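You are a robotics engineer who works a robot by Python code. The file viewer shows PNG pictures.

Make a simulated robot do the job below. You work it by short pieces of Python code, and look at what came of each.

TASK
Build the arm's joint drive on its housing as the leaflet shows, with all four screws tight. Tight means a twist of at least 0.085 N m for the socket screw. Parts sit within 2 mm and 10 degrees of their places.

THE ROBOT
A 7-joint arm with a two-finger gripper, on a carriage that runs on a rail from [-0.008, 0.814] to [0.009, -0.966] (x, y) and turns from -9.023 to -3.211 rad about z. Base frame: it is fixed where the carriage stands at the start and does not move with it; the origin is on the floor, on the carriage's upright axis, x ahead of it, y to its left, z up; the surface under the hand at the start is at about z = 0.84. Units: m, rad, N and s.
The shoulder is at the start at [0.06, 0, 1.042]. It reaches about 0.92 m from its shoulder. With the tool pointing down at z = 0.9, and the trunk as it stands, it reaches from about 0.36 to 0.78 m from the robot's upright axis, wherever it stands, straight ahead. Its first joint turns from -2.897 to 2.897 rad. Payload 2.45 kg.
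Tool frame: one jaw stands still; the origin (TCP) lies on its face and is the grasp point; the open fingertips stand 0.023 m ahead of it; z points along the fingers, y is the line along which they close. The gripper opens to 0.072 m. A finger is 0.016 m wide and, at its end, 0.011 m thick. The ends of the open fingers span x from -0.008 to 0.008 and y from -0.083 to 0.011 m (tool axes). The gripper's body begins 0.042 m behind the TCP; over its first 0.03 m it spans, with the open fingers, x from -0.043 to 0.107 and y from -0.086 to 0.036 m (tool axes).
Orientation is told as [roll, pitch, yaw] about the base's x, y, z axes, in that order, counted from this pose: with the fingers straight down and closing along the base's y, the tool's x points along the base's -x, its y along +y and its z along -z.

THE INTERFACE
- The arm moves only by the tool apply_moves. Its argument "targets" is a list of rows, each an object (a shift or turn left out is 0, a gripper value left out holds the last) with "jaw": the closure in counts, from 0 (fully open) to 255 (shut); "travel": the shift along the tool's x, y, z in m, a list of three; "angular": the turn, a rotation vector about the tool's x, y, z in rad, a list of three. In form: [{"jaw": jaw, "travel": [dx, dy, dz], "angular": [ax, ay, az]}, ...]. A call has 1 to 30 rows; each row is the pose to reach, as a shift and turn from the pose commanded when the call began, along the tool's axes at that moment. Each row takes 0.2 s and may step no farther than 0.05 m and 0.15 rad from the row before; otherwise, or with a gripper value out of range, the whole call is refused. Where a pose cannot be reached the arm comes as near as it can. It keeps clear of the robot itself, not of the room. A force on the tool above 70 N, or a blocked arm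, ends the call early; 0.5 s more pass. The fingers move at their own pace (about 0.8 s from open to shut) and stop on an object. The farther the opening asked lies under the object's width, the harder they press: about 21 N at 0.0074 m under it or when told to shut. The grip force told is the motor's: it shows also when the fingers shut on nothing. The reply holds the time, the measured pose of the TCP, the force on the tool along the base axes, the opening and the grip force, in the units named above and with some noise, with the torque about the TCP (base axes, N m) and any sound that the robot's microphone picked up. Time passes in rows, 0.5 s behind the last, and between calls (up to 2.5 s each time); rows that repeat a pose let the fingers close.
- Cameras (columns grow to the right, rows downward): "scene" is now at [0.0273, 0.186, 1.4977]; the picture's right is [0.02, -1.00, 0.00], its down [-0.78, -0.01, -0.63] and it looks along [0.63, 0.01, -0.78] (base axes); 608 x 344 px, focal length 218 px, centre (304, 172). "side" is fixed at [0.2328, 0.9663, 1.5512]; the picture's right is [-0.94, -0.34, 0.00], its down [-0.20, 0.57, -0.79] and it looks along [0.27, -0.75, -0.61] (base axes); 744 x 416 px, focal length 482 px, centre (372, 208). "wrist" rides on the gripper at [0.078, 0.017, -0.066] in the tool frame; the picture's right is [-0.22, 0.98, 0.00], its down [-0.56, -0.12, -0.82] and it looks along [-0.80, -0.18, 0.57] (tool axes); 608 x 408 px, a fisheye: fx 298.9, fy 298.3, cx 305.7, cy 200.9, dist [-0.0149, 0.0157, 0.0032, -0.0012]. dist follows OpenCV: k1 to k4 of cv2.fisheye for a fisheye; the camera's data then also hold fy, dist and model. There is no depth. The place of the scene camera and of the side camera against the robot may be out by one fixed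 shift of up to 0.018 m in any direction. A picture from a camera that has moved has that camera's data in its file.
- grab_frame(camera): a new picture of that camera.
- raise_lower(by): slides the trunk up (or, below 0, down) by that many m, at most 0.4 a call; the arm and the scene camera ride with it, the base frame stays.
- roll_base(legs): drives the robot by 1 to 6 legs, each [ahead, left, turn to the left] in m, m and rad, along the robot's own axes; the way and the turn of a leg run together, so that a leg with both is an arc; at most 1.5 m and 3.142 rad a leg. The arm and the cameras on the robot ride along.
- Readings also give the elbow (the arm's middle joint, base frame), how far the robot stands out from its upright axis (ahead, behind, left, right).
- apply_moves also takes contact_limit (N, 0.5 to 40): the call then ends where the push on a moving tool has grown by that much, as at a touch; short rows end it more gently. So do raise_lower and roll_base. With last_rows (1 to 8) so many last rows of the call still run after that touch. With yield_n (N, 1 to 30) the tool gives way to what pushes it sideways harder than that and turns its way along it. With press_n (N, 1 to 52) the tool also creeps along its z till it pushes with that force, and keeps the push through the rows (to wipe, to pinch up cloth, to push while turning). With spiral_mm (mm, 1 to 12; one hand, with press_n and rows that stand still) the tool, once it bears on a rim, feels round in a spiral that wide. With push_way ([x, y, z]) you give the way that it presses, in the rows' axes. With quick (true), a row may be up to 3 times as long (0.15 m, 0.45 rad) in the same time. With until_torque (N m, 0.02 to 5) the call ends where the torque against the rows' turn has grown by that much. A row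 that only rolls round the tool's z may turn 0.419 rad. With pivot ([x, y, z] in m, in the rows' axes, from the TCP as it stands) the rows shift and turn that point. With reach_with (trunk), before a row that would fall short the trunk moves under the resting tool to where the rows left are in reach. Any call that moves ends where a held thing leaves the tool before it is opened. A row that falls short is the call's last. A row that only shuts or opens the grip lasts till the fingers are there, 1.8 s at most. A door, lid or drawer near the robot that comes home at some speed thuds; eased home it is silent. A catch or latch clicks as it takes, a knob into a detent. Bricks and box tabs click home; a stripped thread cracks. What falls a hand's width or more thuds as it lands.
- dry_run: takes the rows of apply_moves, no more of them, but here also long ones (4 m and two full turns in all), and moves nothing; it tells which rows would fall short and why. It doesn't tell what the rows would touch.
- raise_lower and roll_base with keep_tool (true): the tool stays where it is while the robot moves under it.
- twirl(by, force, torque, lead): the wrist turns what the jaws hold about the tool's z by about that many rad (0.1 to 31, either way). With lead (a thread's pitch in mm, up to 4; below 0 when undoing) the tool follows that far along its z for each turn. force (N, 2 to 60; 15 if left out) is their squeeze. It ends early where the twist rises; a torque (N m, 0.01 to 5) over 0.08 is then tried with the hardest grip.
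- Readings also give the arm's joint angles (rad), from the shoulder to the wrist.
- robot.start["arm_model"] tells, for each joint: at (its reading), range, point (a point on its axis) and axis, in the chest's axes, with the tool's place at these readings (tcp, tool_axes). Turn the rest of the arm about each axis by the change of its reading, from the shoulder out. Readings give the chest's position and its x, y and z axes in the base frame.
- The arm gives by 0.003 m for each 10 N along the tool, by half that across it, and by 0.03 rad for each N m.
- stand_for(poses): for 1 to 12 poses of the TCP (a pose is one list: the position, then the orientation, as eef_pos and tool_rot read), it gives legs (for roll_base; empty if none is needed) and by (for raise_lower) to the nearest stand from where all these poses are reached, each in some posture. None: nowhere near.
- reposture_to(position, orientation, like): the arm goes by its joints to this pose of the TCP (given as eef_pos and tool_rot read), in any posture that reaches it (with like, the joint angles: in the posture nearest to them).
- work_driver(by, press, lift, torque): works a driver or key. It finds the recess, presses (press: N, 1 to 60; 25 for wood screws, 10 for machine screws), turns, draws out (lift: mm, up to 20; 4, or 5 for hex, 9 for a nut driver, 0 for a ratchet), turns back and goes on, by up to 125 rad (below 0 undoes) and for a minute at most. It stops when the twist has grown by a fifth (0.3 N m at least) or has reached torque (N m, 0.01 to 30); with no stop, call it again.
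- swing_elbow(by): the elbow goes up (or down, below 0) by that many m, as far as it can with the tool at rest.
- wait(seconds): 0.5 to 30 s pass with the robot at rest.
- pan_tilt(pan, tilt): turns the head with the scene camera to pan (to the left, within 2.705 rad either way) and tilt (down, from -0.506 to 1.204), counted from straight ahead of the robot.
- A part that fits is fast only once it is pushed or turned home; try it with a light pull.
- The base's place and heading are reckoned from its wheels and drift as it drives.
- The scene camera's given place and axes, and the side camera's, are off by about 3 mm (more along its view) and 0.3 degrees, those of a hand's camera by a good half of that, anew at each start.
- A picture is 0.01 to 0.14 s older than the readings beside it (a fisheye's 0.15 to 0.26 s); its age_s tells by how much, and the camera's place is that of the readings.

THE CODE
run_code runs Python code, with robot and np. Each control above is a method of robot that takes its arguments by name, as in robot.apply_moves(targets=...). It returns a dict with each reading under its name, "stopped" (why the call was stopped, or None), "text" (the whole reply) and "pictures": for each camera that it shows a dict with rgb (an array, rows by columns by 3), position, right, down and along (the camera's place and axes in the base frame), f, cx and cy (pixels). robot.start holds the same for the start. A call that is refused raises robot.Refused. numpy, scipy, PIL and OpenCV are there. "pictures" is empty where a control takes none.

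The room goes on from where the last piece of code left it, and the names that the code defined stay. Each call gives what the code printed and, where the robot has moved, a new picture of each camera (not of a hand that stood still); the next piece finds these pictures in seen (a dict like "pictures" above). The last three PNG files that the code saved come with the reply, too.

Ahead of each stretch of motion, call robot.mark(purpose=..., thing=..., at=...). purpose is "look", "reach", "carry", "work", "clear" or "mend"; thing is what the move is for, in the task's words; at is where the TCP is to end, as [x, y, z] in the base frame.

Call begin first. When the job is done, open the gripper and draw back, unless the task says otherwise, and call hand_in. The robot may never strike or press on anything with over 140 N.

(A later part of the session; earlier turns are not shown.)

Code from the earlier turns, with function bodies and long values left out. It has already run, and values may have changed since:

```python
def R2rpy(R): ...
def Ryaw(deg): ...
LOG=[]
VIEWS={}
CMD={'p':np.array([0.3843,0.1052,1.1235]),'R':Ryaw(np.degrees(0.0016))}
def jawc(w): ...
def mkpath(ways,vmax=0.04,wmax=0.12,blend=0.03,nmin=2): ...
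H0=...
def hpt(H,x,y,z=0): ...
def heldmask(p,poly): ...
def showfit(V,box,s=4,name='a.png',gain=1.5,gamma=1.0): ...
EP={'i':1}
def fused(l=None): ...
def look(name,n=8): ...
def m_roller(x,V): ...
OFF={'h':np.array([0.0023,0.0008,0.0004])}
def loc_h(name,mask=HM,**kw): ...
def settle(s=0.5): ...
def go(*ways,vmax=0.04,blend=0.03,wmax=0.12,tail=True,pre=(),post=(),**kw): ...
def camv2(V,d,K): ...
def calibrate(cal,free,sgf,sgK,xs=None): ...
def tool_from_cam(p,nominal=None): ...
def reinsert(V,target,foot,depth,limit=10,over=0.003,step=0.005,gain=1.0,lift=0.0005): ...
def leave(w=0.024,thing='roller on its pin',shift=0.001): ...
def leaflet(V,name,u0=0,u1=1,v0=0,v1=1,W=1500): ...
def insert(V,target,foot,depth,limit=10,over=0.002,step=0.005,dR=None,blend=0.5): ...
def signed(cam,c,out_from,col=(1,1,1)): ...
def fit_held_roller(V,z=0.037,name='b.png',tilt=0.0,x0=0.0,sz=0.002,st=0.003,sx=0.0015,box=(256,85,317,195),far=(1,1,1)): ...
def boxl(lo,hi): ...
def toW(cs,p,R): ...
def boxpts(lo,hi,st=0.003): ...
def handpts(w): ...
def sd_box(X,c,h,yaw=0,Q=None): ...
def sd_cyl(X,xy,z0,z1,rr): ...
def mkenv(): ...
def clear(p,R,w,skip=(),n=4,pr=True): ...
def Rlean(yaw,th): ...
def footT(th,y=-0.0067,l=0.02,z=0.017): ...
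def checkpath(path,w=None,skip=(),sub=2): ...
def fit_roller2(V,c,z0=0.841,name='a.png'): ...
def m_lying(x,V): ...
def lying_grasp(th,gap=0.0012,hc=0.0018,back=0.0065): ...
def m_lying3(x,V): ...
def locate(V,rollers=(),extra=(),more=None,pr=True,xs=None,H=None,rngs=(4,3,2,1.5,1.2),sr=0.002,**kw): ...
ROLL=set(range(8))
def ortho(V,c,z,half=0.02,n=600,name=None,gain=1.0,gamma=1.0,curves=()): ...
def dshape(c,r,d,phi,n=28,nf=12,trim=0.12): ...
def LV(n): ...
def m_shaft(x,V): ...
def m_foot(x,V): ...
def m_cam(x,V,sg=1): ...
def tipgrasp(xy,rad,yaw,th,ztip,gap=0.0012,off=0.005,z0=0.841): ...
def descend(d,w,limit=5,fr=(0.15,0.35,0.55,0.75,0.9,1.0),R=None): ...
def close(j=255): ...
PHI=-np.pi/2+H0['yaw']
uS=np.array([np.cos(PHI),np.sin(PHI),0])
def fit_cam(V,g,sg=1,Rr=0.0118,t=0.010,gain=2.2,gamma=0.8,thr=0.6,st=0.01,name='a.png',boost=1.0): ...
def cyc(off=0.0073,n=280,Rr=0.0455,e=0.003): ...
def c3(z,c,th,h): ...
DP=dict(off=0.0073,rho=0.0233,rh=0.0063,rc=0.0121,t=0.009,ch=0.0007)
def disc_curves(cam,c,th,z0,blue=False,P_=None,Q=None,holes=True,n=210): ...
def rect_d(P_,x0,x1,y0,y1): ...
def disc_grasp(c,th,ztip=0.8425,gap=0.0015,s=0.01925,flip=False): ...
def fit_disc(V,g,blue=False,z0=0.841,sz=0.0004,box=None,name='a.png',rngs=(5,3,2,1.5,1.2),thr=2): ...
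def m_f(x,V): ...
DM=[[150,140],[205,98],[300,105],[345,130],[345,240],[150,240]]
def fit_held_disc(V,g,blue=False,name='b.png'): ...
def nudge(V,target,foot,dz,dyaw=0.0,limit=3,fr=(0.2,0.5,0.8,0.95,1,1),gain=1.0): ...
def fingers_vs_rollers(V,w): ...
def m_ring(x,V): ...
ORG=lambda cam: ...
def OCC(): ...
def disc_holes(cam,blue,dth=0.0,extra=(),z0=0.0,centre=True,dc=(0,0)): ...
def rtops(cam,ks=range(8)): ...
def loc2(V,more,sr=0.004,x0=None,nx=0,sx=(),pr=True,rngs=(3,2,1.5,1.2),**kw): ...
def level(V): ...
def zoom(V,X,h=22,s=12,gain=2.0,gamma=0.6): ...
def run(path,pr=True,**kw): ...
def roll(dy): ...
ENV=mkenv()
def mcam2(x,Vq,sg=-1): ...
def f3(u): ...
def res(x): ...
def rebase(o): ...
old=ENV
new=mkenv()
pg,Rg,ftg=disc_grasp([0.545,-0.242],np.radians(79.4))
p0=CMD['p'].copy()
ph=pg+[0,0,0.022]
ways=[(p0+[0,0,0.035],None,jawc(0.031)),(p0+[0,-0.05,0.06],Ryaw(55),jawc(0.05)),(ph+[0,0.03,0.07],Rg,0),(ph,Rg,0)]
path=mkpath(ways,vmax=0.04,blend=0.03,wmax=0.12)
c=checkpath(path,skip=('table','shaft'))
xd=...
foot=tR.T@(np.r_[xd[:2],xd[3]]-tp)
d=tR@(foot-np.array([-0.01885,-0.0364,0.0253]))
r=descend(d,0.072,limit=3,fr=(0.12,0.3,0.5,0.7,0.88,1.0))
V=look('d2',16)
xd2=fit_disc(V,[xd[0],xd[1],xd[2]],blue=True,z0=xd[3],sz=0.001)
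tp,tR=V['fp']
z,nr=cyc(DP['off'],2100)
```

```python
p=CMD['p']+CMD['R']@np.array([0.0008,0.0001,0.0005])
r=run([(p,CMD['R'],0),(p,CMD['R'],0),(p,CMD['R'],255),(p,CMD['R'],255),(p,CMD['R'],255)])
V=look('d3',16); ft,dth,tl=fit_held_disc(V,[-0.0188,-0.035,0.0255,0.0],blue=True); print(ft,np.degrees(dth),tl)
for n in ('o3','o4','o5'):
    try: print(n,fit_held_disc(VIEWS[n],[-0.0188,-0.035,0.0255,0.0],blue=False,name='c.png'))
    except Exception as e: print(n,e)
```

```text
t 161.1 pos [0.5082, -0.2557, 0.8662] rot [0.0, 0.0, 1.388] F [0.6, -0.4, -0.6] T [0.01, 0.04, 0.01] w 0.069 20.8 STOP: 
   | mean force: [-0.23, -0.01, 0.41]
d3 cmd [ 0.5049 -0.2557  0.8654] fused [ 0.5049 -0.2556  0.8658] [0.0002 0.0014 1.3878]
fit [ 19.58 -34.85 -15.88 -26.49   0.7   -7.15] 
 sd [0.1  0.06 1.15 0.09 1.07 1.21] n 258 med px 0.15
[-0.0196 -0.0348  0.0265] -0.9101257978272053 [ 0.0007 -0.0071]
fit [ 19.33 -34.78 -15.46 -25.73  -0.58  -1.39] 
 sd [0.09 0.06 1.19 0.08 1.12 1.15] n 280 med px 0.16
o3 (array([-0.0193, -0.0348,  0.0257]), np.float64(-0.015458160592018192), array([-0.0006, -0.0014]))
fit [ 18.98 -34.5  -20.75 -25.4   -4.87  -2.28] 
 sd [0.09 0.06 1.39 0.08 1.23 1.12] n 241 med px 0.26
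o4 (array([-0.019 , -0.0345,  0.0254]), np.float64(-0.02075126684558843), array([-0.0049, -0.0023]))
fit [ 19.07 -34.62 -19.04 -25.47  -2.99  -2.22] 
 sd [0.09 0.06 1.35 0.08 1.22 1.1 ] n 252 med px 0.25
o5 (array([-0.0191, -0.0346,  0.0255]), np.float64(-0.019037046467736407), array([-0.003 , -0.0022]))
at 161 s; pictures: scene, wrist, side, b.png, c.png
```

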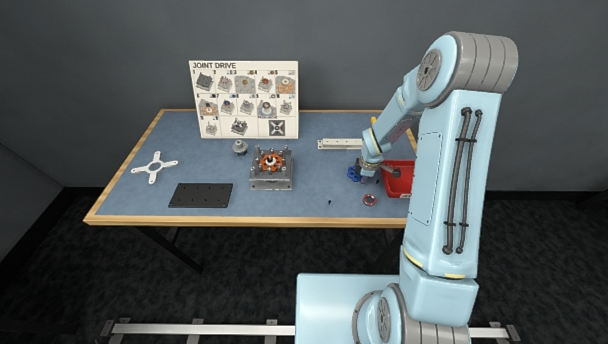

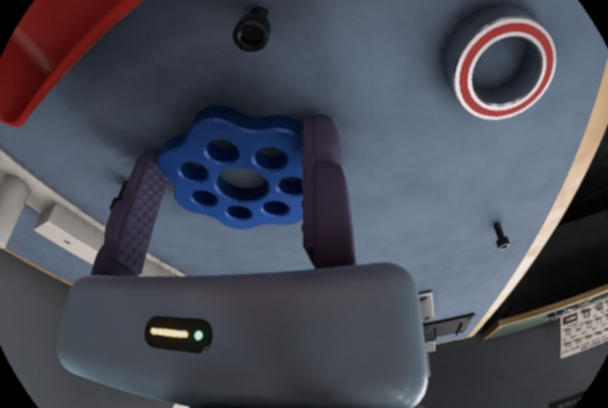

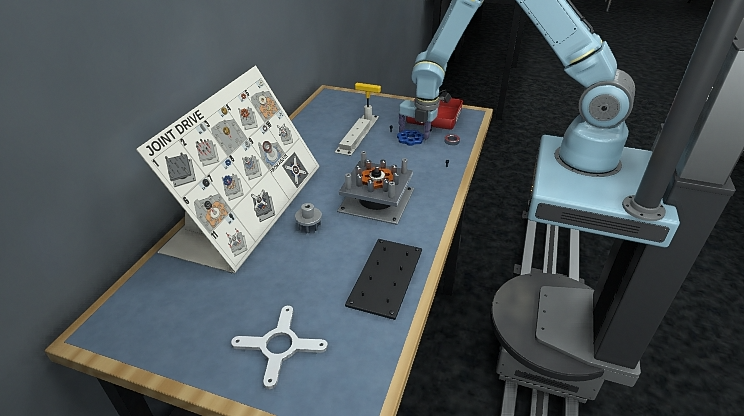

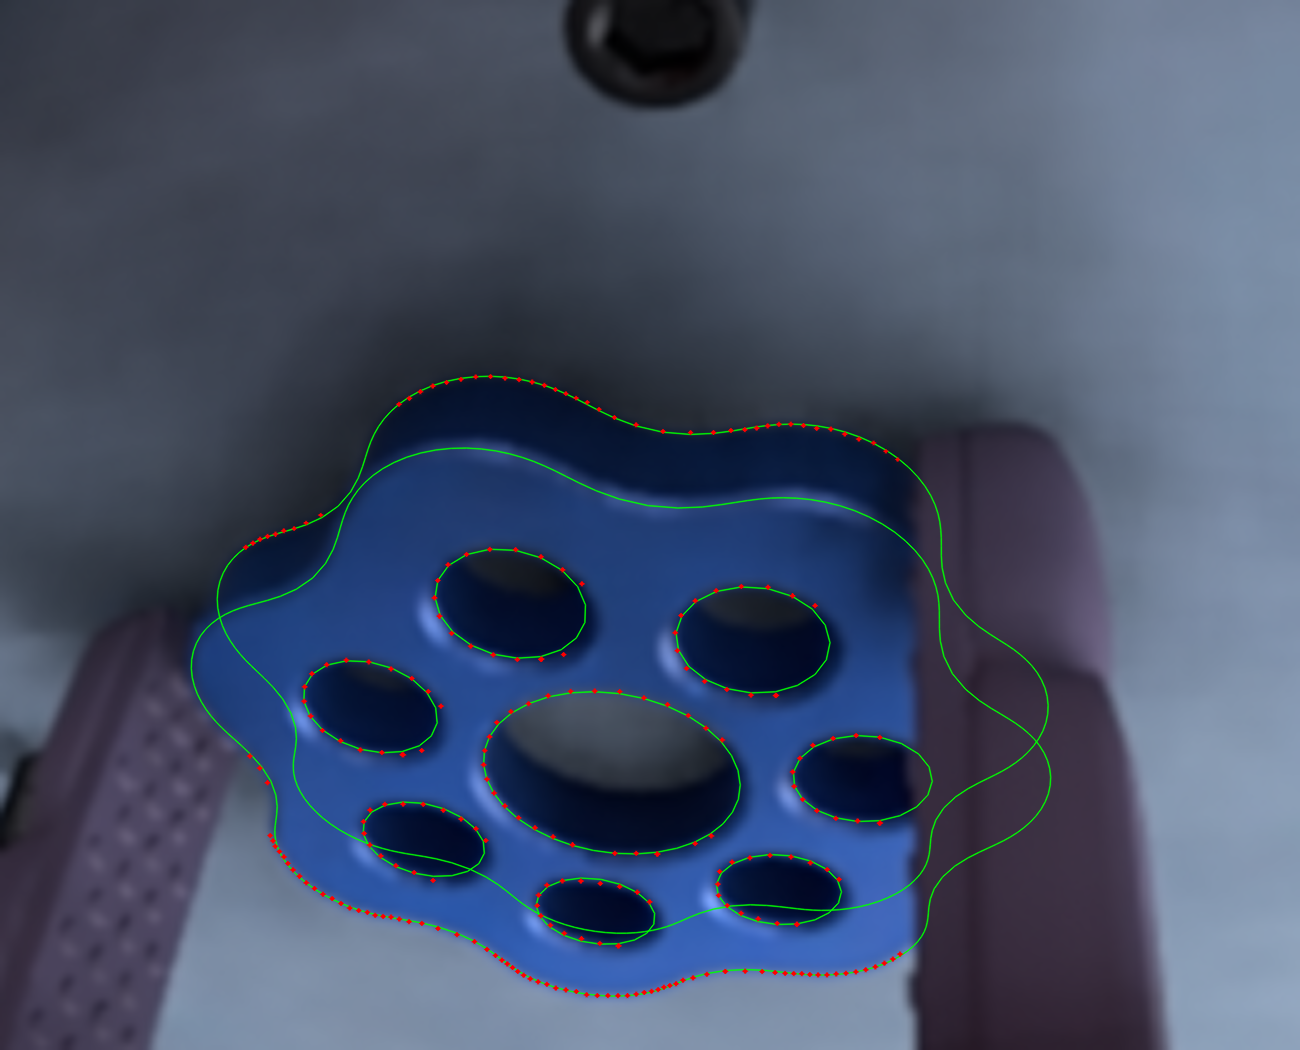

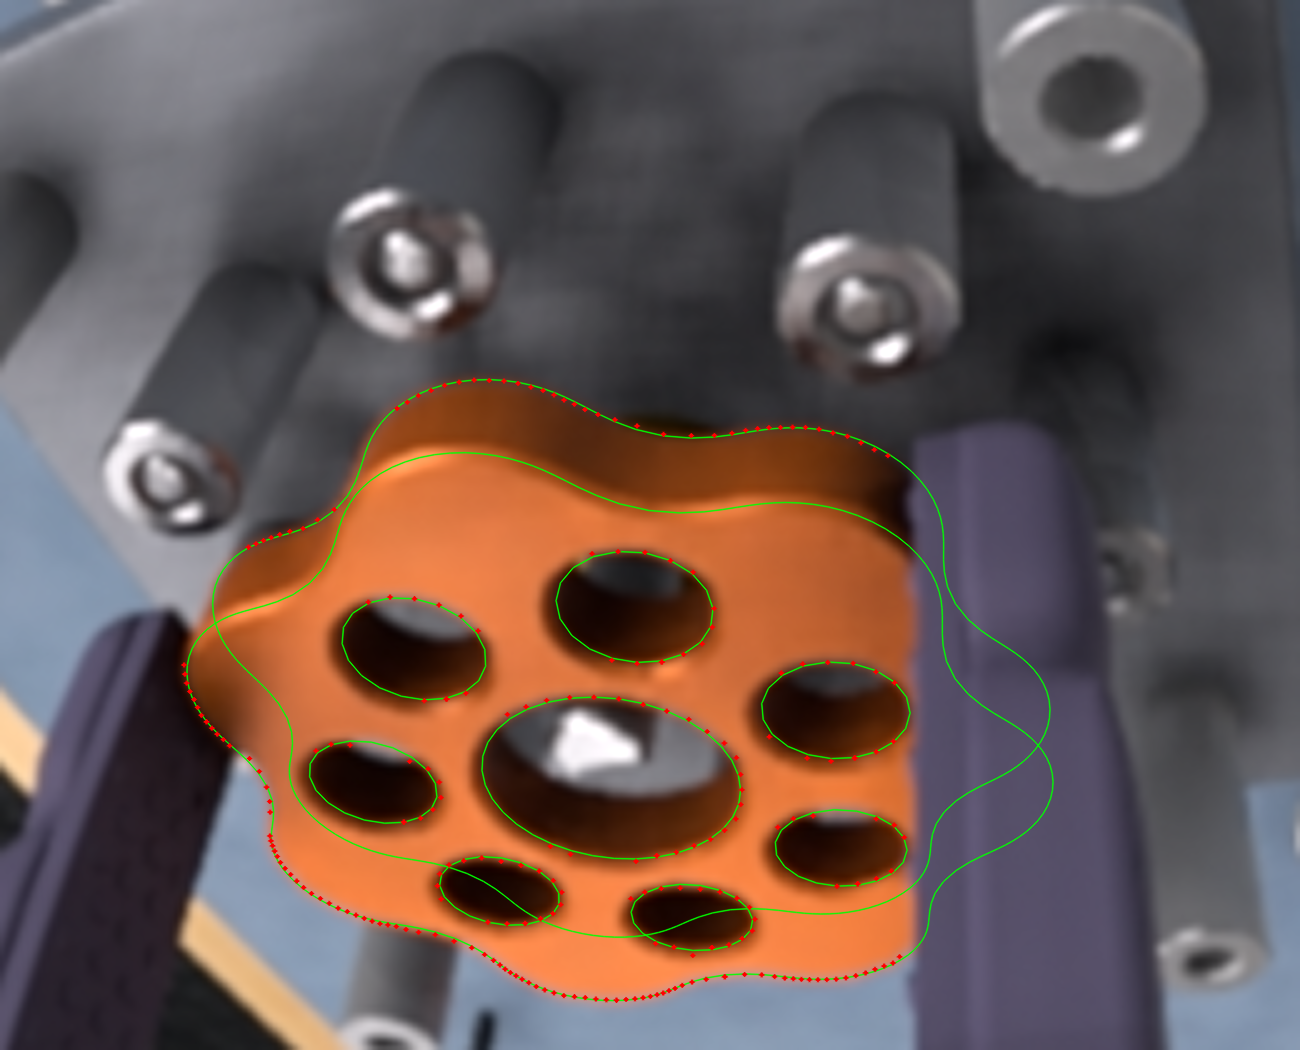

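```python
ftB=np.array([-0.0194,-0.0347,0.0262]); Rp=Ryaw(np.degrees(PHI)+180+1.0)
cB=hpt(H0,0,0)-0.003*uS
ph=cB+[0,0,0.0305]-Rp@ftB; p0=CMD['p'].copy()
ways=[(p0+[0,0,0.04],None),(np.r_[p0[0],p0[1]+0.1,ph[2]+0.035],Ryaw(85)),(ph+[0,-0.01,0.04],Rp),(ph+[0,0,0.018],Rp),(ph,Rp)]
path=mkpath(ways,vmax=0.035,blend=0.015,wmax=0.12); print(len(path)); c=checkpath(path,w=0.0695,skip=('table',))
for st in path: print(np.round(st[0]+st[1]@ftB-hpt(H0,0,0),4))
if c>3:
    robot.mark(purpose='carry',thing='blue disc',at=list(ph-[0,0,0.0155]))
    r=go(*ways,vmax=0.035,blend=0.015); settle()
    V=loc_h('d4',mask=DM)
    ft,dth,tl=fit_held_disc(V,[-0.0194,-0.0347,0.026,-0.016],blue=True); print(ft,np.degrees(dth),tl)
    tp,tR=V['tool']; print('foot-target',tp+tR@ft-cB,'angle',np.degrees(R2rpy(tR)[2]+dth-PHI-np.pi)); fingers_vs_rollers(V,0.070)
```

```text
14
path clearance (7.7, 'mov', 'pin0', 13, array([0.504, 0.062, 0.957]))
[ 0.0039 -0.322  -0.0481]
[ 0.0039 -0.319  -0.0231]
[ 0.0036 -0.2955  0.0009]
[ 0.0032 -0.2687  0.0234]
[ 0.0028 -0.2419  0.0459]
[ 0.0024 -0.2135  0.0641]
[ 0.002  -0.1791  0.0664]
[ 0.0016 -0.1441  0.0673]
[ 0.0012 -0.1092  0.0681]
[ 0.0008 -0.0742  0.0689]
[ 0.0004 -0.0393  0.0697]
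[-0.     -0.0077  0.0653]
[-0.      0.0023  0.0435]
[-0.      0.003   0.0305]
t 164.6 pos [0.5086, 0.0606, 0.958] rot [0.004, 0.001, 1.597] F [-0.8, -0.1, -1.0] T [-0.01, 0.04, 0.02] w 0.069 20.3 STOP: 
t 165.1 pos [0.5086, 0.0605, 0.9582] rot [0.004, 0.001, 1.597] F [-0.1, -0.2, -1.3] T [0.0, 0.02, 0.01] w 0.069 20.9 STOP: 
   | mean force: [-0.03, 0.25, -1.04]
d4 cmd [0.5045 0.0617 0.9572] fused [0.5053 0.0613 0.9579] [ 0.0028 -0.0003  1.597 ]
fit [ 0.73  0.64  1.1  -1.91 -3.76 -0.76] 
 sd [0.09 0.08 0.09 0.74 0.67 0.41] n 226 med px 0.31
tool in housing frame [0.5064 0.0618 0.9589] [-0.0009  0.0017  1.5963]
cmd-vis [-0.0019 -0.0001 -0.0017]
fit [ 19.39 -34.67 -14.95 -26.36   1.02  -5.92] 
 sd [0.1  0.07 1.19 0.09 1.21 1.24] n 249 med px 0.21
[-0.0194 -0.0347  0.0264] -0.8564160653236799 [ 0.001  -0.0059]
foot-target [0.0019 0.     0.032 ] angle 0.08751390326061678
[(0, np.float64(0.67)), (4, np.float64(2.19)), (5, np.float64(0.19)), (7, np.float64(3.0))]
at 165 s; pictures: scene, wrist, side, a.png, b.png
```

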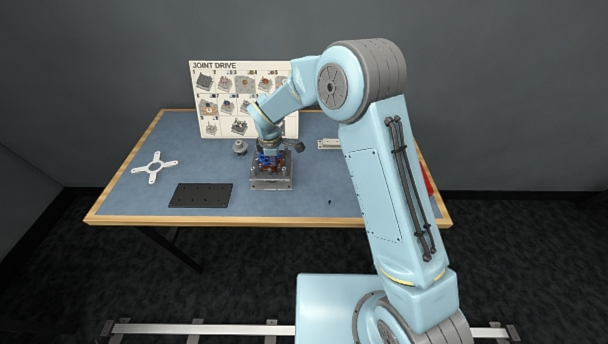

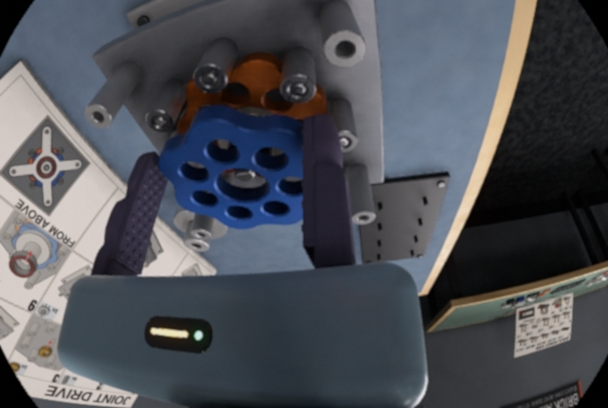

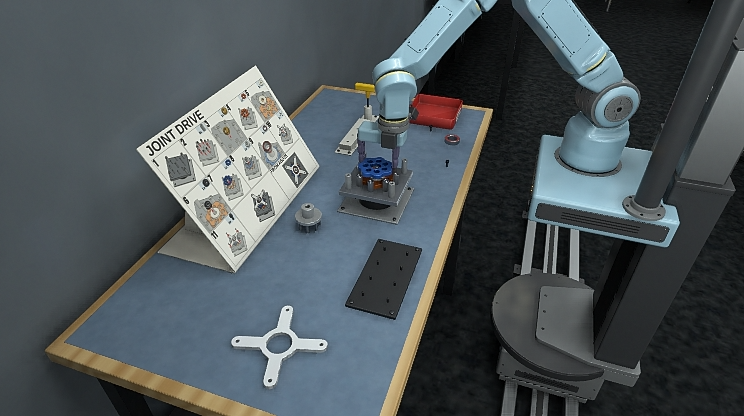

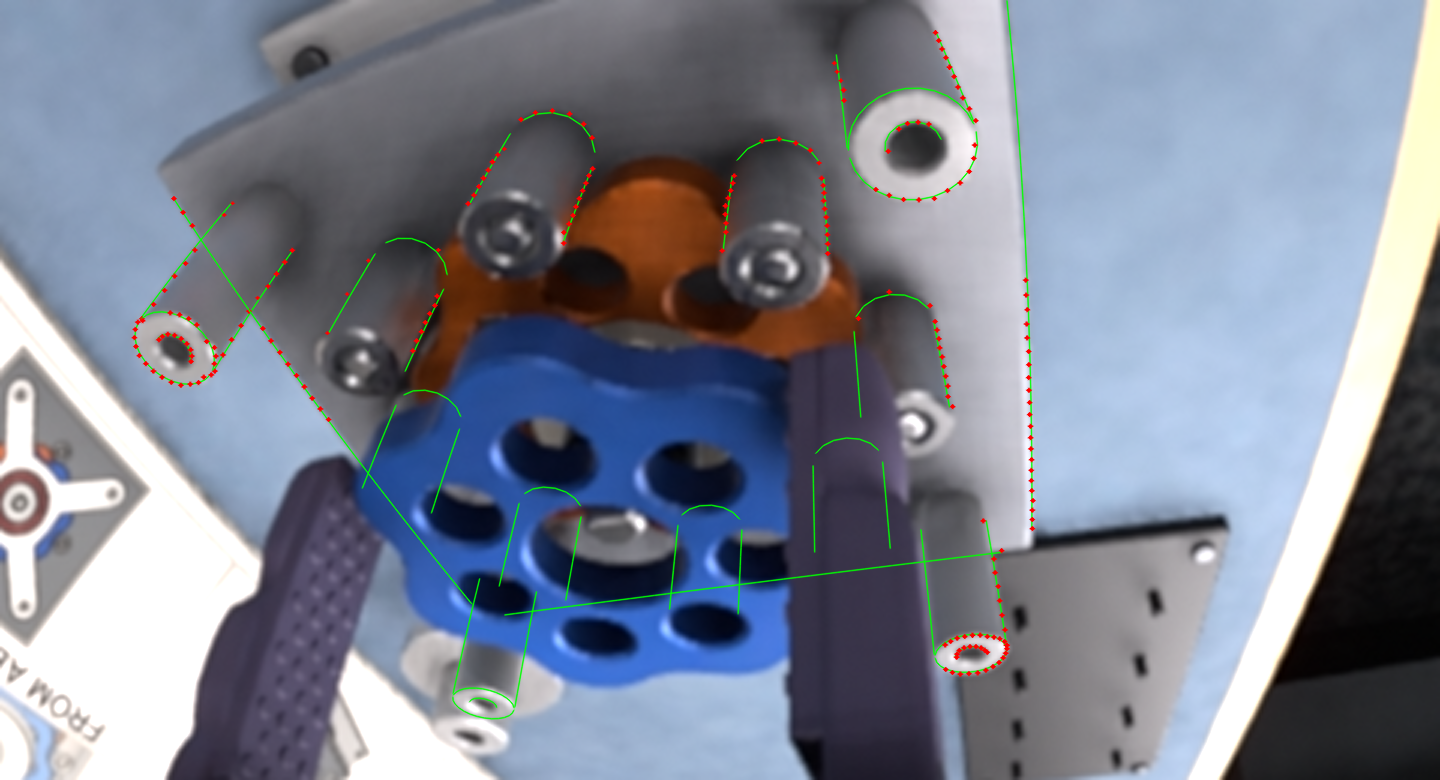

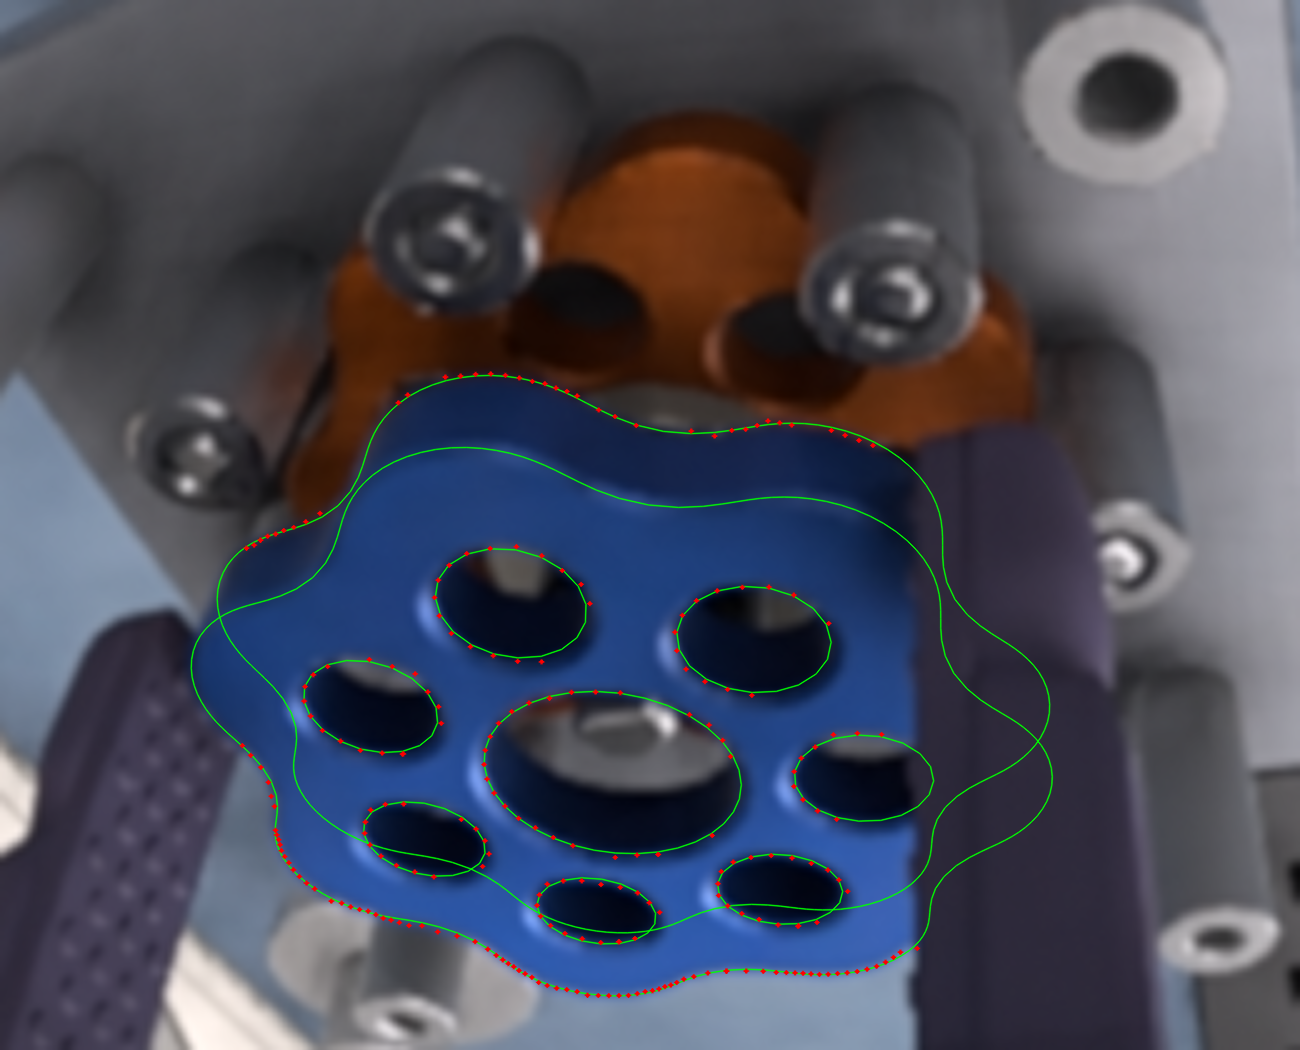

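```python
ftB=np.array([-0.0194,-0.0347,0.0263])
r=nudge(V,cB+[0,0,0.0148],ftB,0.0035,dyaw=np.radians(0.1)); settle()
V=look('d5',16); heldmask(V,DM); locate(V,rollers=ROLL,xs=np.r_[0.0007,0.0006,0.001,-0.002,-0.003,0]); print('cmd-vis',CMD['p']-V['tool'][0]); showfit(V,(40,0,520,260),s=3)
ft,dth,tl=fit_held_disc(V,[-0.0194,-0.0347,0.026,-0.016],blue=True); print(ft,np.degrees(dth),tl)
tp,tR=V['tool']; print('foot-target',tp+tR@ft-cB,'angle',np.degrees(R2rpy(tR)[2]+dth-PHI-np.pi)); fingers_vs_rollers(V,0.070)
```

```text
shift [-0.0019 -0.      0.    ] gap 0.01726452495280484
t 166.5 pos [0.5074, 0.0602, 0.9534] rot [0.004, 0.001, 1.597] F [0.1, -0.7, -0.9] T [-0.03, 0.05, 0.0] w 0.069 20.5 STOP: 
t 167.0 pos [0.5074, 0.0602, 0.9535] rot [0.004, 0.001, 1.597] F [0.2, -0.1, 0.0] T [-0.01, 0.02, 0.0] w 0.069 20.2 STOP: 
   | mean force: [0.07, 0.38, -0.94]
d5 cmd [0.5026 0.0616 0.9537] fused [0.5032 0.0611 0.9536] [ 0.0028 -0.      1.597 ]
fit [ 1.06 -0.6   0.5  -0.36 -3.63  0.22] 
 sd [0.08 0.07 0.08 0.64 0.56 0.38] n 236 med px 0.27
tool in housing frame [0.5045 0.0605 0.9542] [-0.0008  0.0004  1.5972]
cmd-vis [-0.0018  0.0011 -0.0005]
fit [ 19.33 -34.64 -14.91 -26.31  -2.92  -5.46] 
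 sd [0.11 0.07 1.26 0.1  1.26 1.29] n 247 med px 0.25
[-0.0193 -0.0346  0.0263] -0.8543382457977113 [-0.0029 -0.0055]
foot-target [-0.0001 -0.0012  0.0274] angle 0.1426904039387821
[(0, np.float64(1.78)), (4, np.float64(3.37)), (5, np.float64(-0.68)), (7, np.float64(1.04))]
at 167 s; pictures: scene, wrist, side, a.png, b.png
```

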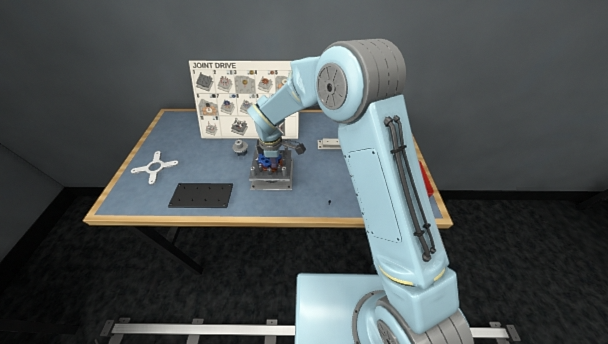

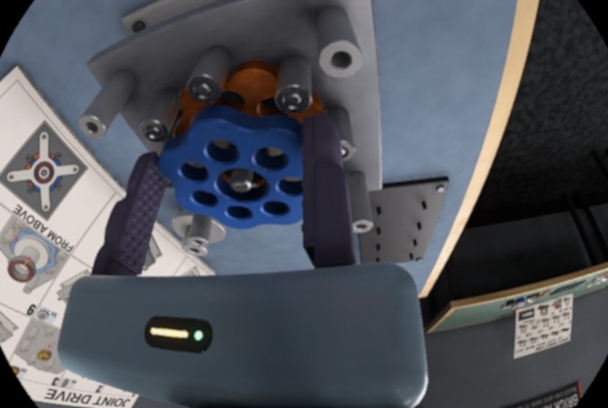

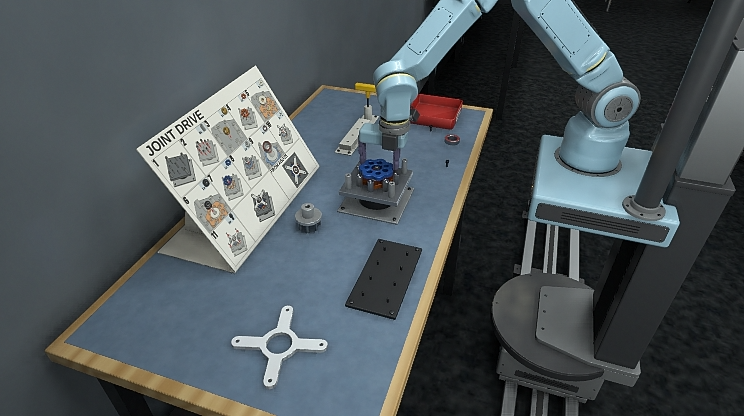

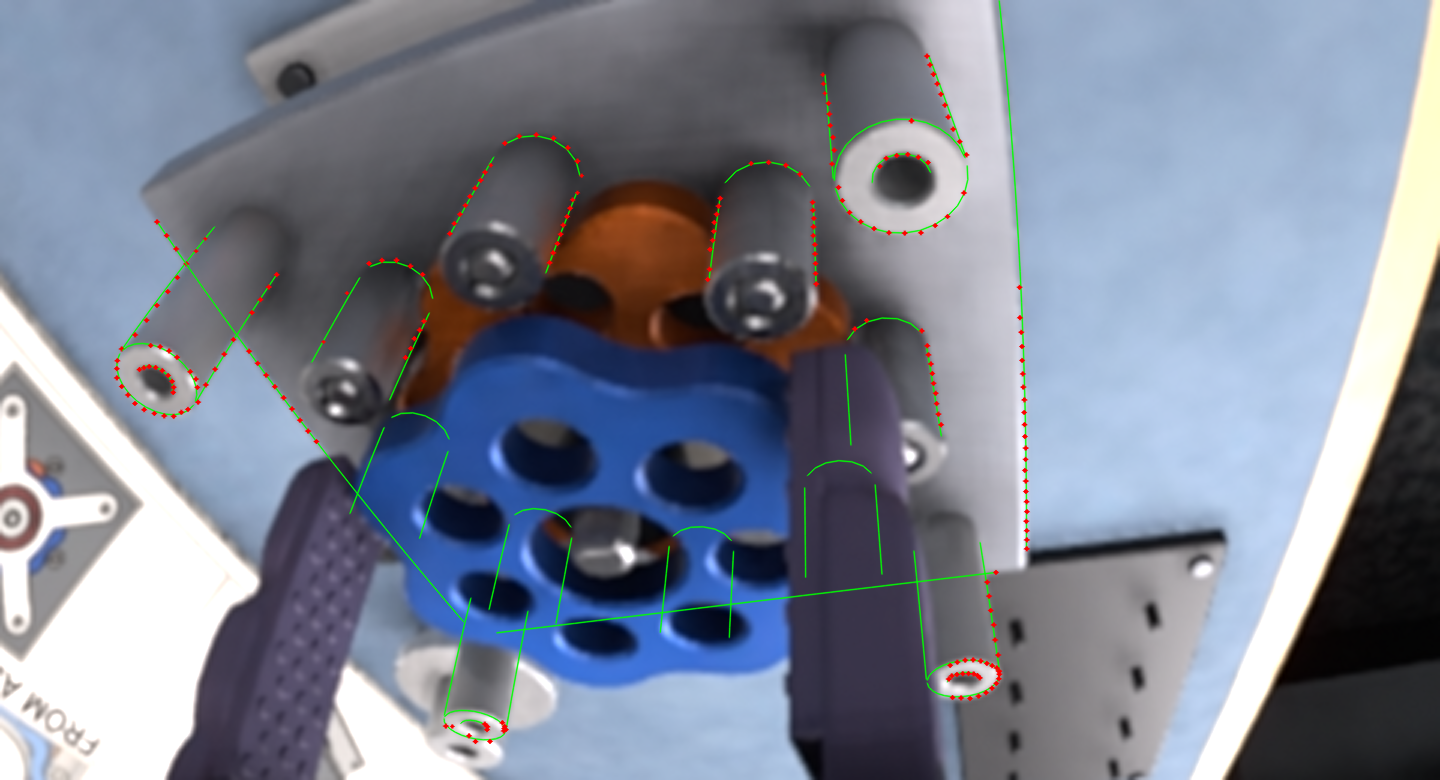

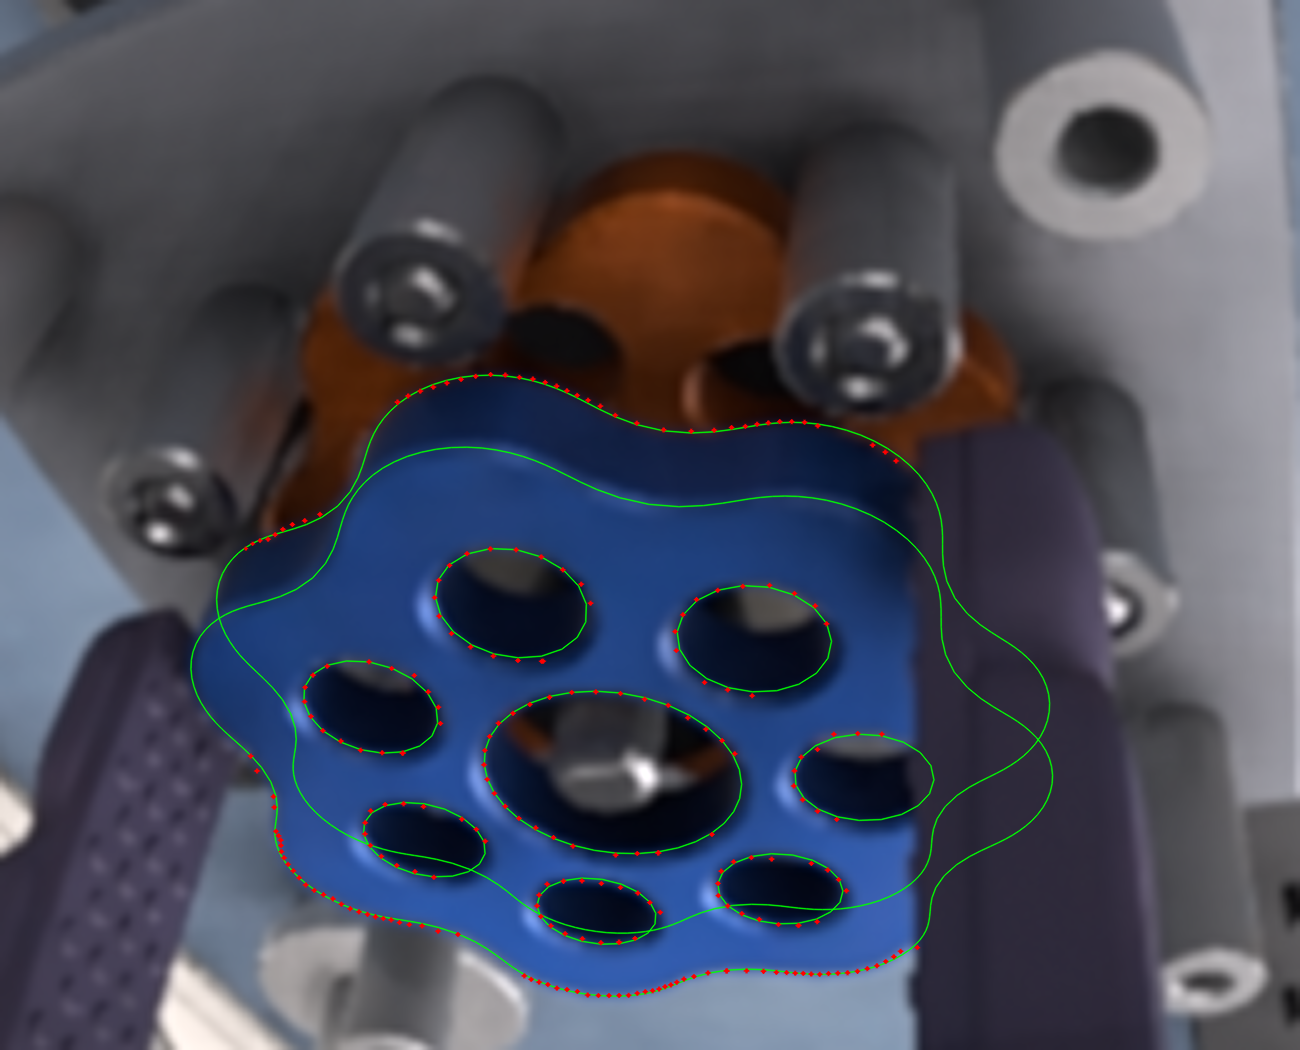

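```python
p0=CMD['p'].copy(); R=CMD['R']; d=np.array([0.0001,0.0012,0])
z0=fused()[2]
path=[(p0+d*0.7,R,255),(p0+d-[0,0,0.0003],R,255)]+[(p0+d-[0,0,z],R,255) for z in (0.001,0.002,0.0035,0.0055,0.008,0.0105,0.0125,0.014)]
r=run(path,contact_limit=4); print('went',z0-fused()[2])
```

```text
t 169.7 pos [0.5055, 0.0618, 0.9422] rot [-0.001, 0.003, 1.591] F [2.0, -2.6, -0.1] T [-0.05, -0.03, -0.13] w 0.069 20.6 STOP: stopped in row 10: the force on the tool changed by as much as was asked; the commanded pose now lies on the row's line, as far along as the tool got
went 0.011596979115543693
at 170 s; pictures: scene, wrist, side
```

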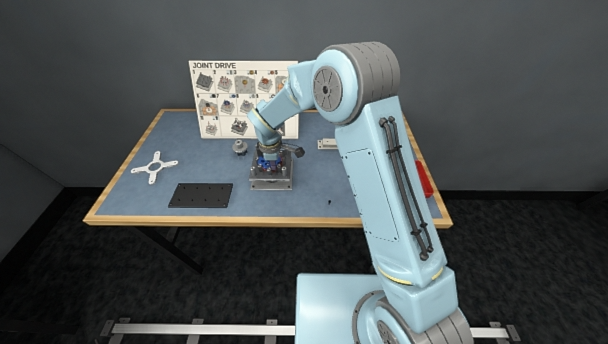

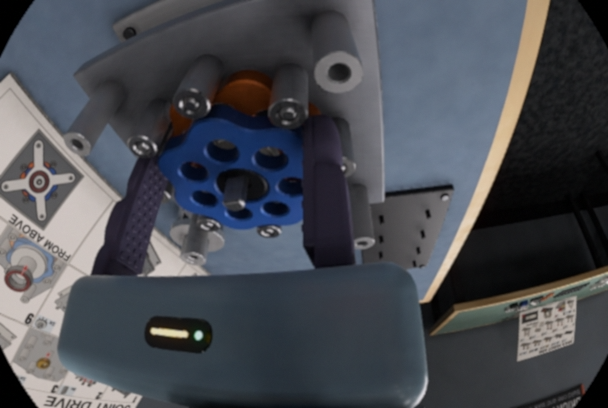

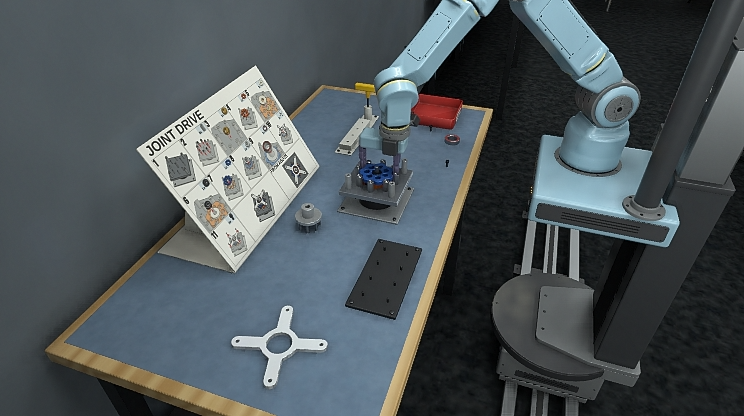

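```python
V=look('d6',16); heldmask(V,DM); locate(V,rollers=ROLL,xs=np.r_[0.0007,0.0,0.0005,-0.001,-0.003,0]); print('cmd-vis',CMD['p']-V['tool'][0]); showfit(V,(40,0,520,260),s=3)
ft,dth,tl=fit_held_disc(V,[-0.0194,-0.0347,0.026,-0.016],blue=True); print(ft,np.degrees(dth),tl)
tp,tR=V['tool']; print('foot-target',tp+tR@ft-cB,'angle',np.degrees(R2rpy(tR)[2]+dth-PHI-np.pi)); fingers_vs_rollers(V,0.070)
```

```text
d6 cmd [0.5027 0.0628 0.9419] fused [0.502  0.0626 0.942 ] [-0.0026  0.003   1.5891]
fit [ 0.88 -0.16  0.47  0.98 -4.5  -1.18] 
 sd [0.07 0.05 0.07 0.5  0.53 0.37] n 225 med px 0.28
tool in housing frame [0.5033 0.0625 0.9426] [-0.0071  0.0021  1.588 ]
cmd-vis [-0.0006  0.0003 -0.0007]
fit [ 19.19 -34.59 -16.76 -26.02   0.8   -9.6 ] 
 sd [0.11 0.08 1.32 0.1  1.29 1.31] n 218 med px 0.23
[-0.0192 -0.0346  0.026 ] -0.9605286285110785 [ 0.0008 -0.0096]
foot-target [-0.0009  0.0002  0.0163] angle -0.4927650999106491
[(0, np.float64(0.57)), (4, np.float64(1.31)), (5, np.float64(1.54)), (7, np.float64(1.85))]
at 170 s; pictures: a.png, b.png
```

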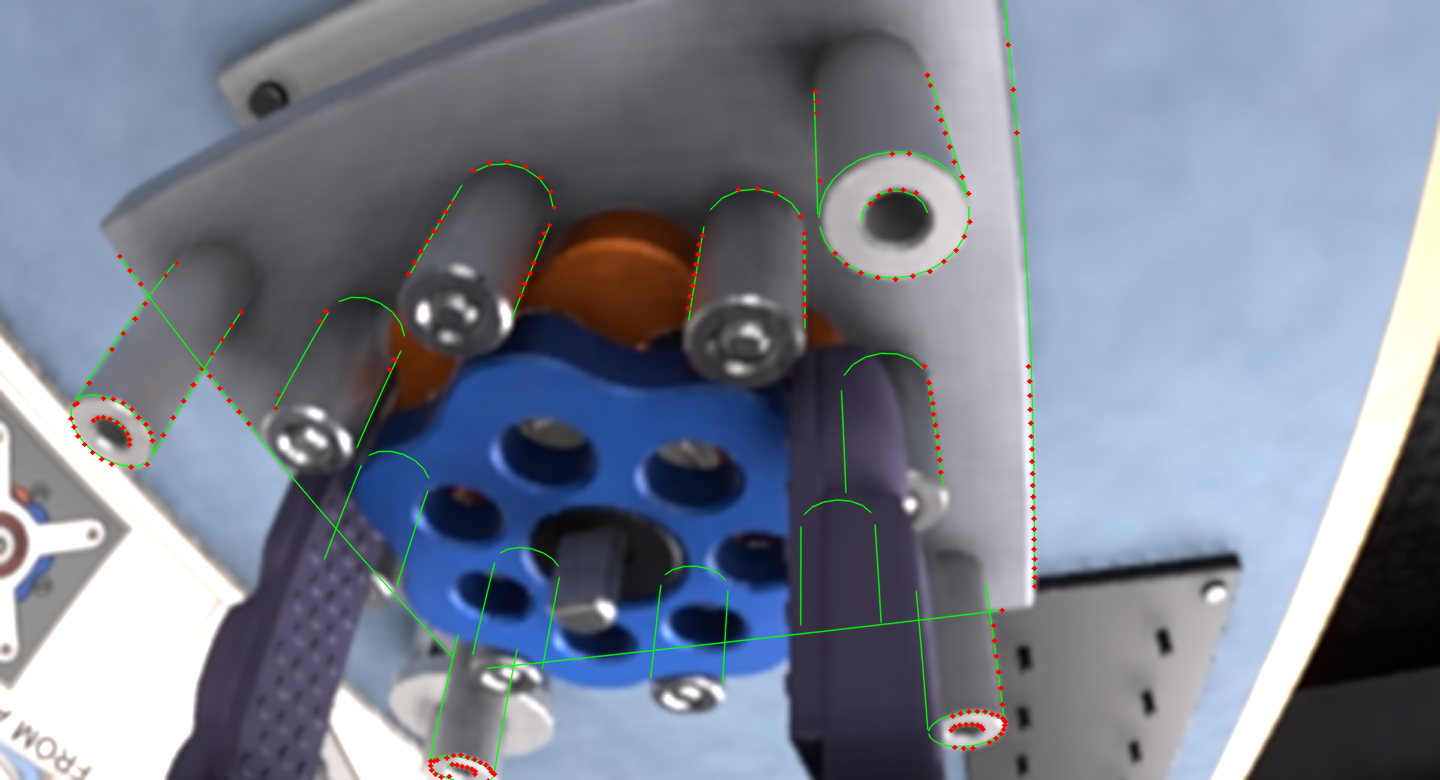

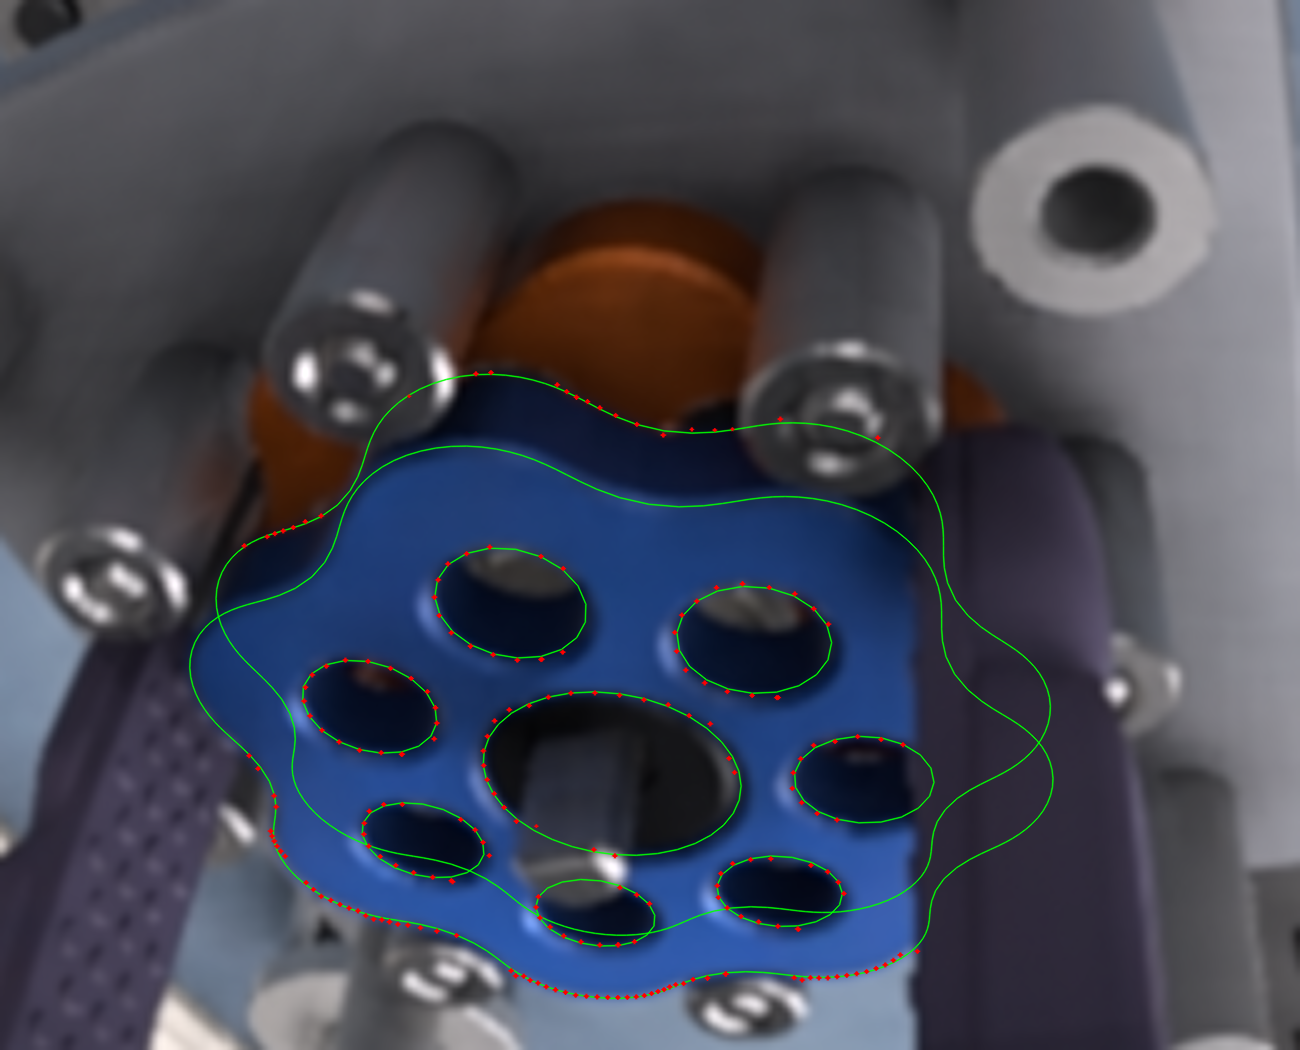

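```python
p0=CMD['p'].copy(); R=CMD['R']; d=np.array([0.0006,-0.0005,0]); z0=fused()[2]
r=run([(p0+d*0.6-[0,0,0.001],R,255),(p0+d-[0,0,0.002],R,255),(p0+d-[0,0,0.003],R,255)],contact_limit=7); print('went',z0-fused()[2])
```

```text
t 171.1 pos [0.5057, 0.0615, 0.9422] rot [-0.003, 0.003, 1.597] F [-0.3, -0.2, -0.6] T [-0.03, 0.02, -0.03] w 0.069 20.9 STOP: stopped in row 3: the force on the tool changed by as much as was asked; the commanded pose now lies on the row's line, as far along as the tool got
went -6.669261082725697e-06
at 171 s; pictures: scene, wrist, side
```

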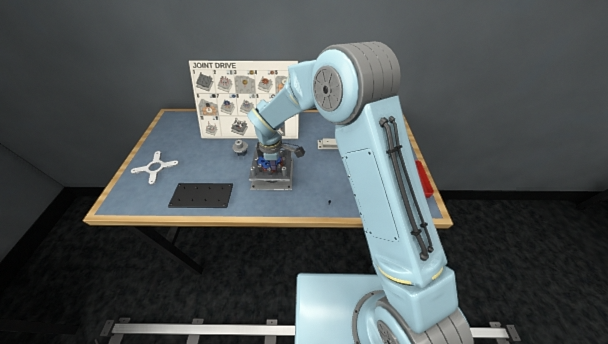

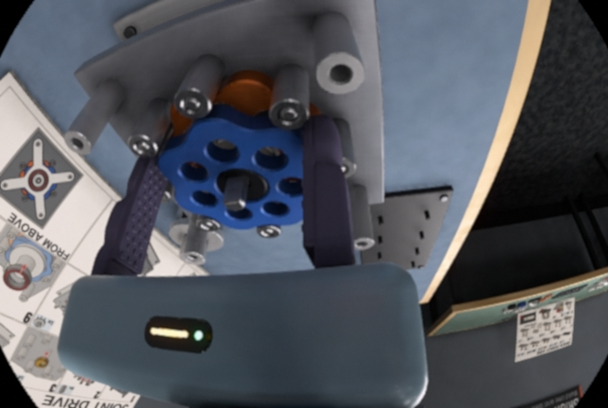

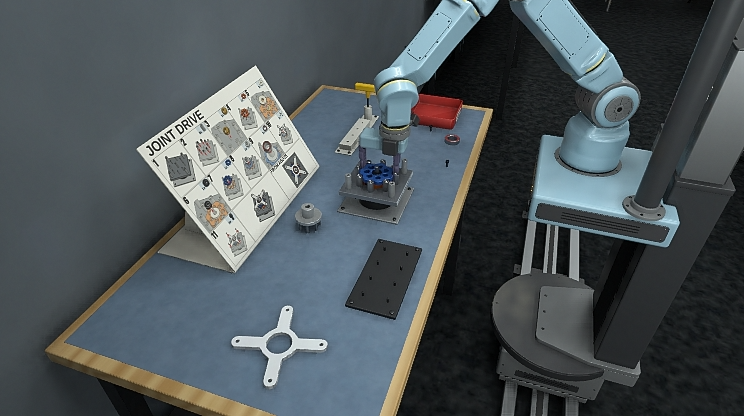

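```python
p0=CMD['p'].copy(); R=CMD['R']; p0[2]=max(p0[2],fused()[2])
robot.mark(purpose='clear',thing='blue disc on the black cam',at=list(p0+[0,0,0.03]))
s_=R[:,1]*0.001
r=run([(p0,R,0),(p0+s_*0.5,R,0),(p0+s_+[0,0,0.002],R,0),(p0+s_+[0,0,0.006],R,0),(p0+s_+[0,0,0.011],R,0),(p0+s_+[0,0,0.016],R,0)],contact_limit=4)
V=look('d7',16); locate(V,rollers=ROLL,xs=np.r_[0.0007,0.0,0.0005,-0.001,-0.003,0],extra=[(*cB[:2],0.915,0.926,0.041)]); print('cmd-vis',CMD['p']-V['tool'][0]); showfit(V,(40,0,520,260),s=3,name='b.png')
Vq=LV('d7'); x=fit_disc(Vq,[cB[0],cB[1],PHI+np.pi],blue=True,z0=0.9005+0.015,sz=0.001,rngs=(3,2,1.5,1.2)); print(x[:2]-cB[:2],np.degrees(x[2]-PHI-np.pi),x[3]-0.9005)
```

```text
t 172.7 pos [0.5031, 0.0625, 0.957] rot [0.005, 0.003, 1.597] F [-0.7, -0.1, 0.8] T [-0.01, -0.05, 0.0] w 0.072 0.1 STOP: 
d7 cmd [0.5023 0.0623 0.958 ] fused [0.5013 0.0627 0.9577] [0.004  0.0027 1.5953]
fit [ 0.86 -0.21 -2.16  0.71 -4.39 -1.79] 
 sd [0.07 0.06 0.08 0.57 0.54 0.35] n 259 med px 0.25
tool in housing frame [0.5026 0.0625 0.9557] [-0.0004  0.0021  1.5935]
cmd-vis [-0.0003 -0.0002  0.0023]
fit [ 537.86   81.72 1582.82  917.18] 
 sd [0.04 0.06 1.1  0.06] n 247 med px 0.27
[-0.0008 -0.0003] 0.17342128938740364 0.016679294429538305
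at 173 s; pictures: scene, wrist, side, b.png, a.png
```

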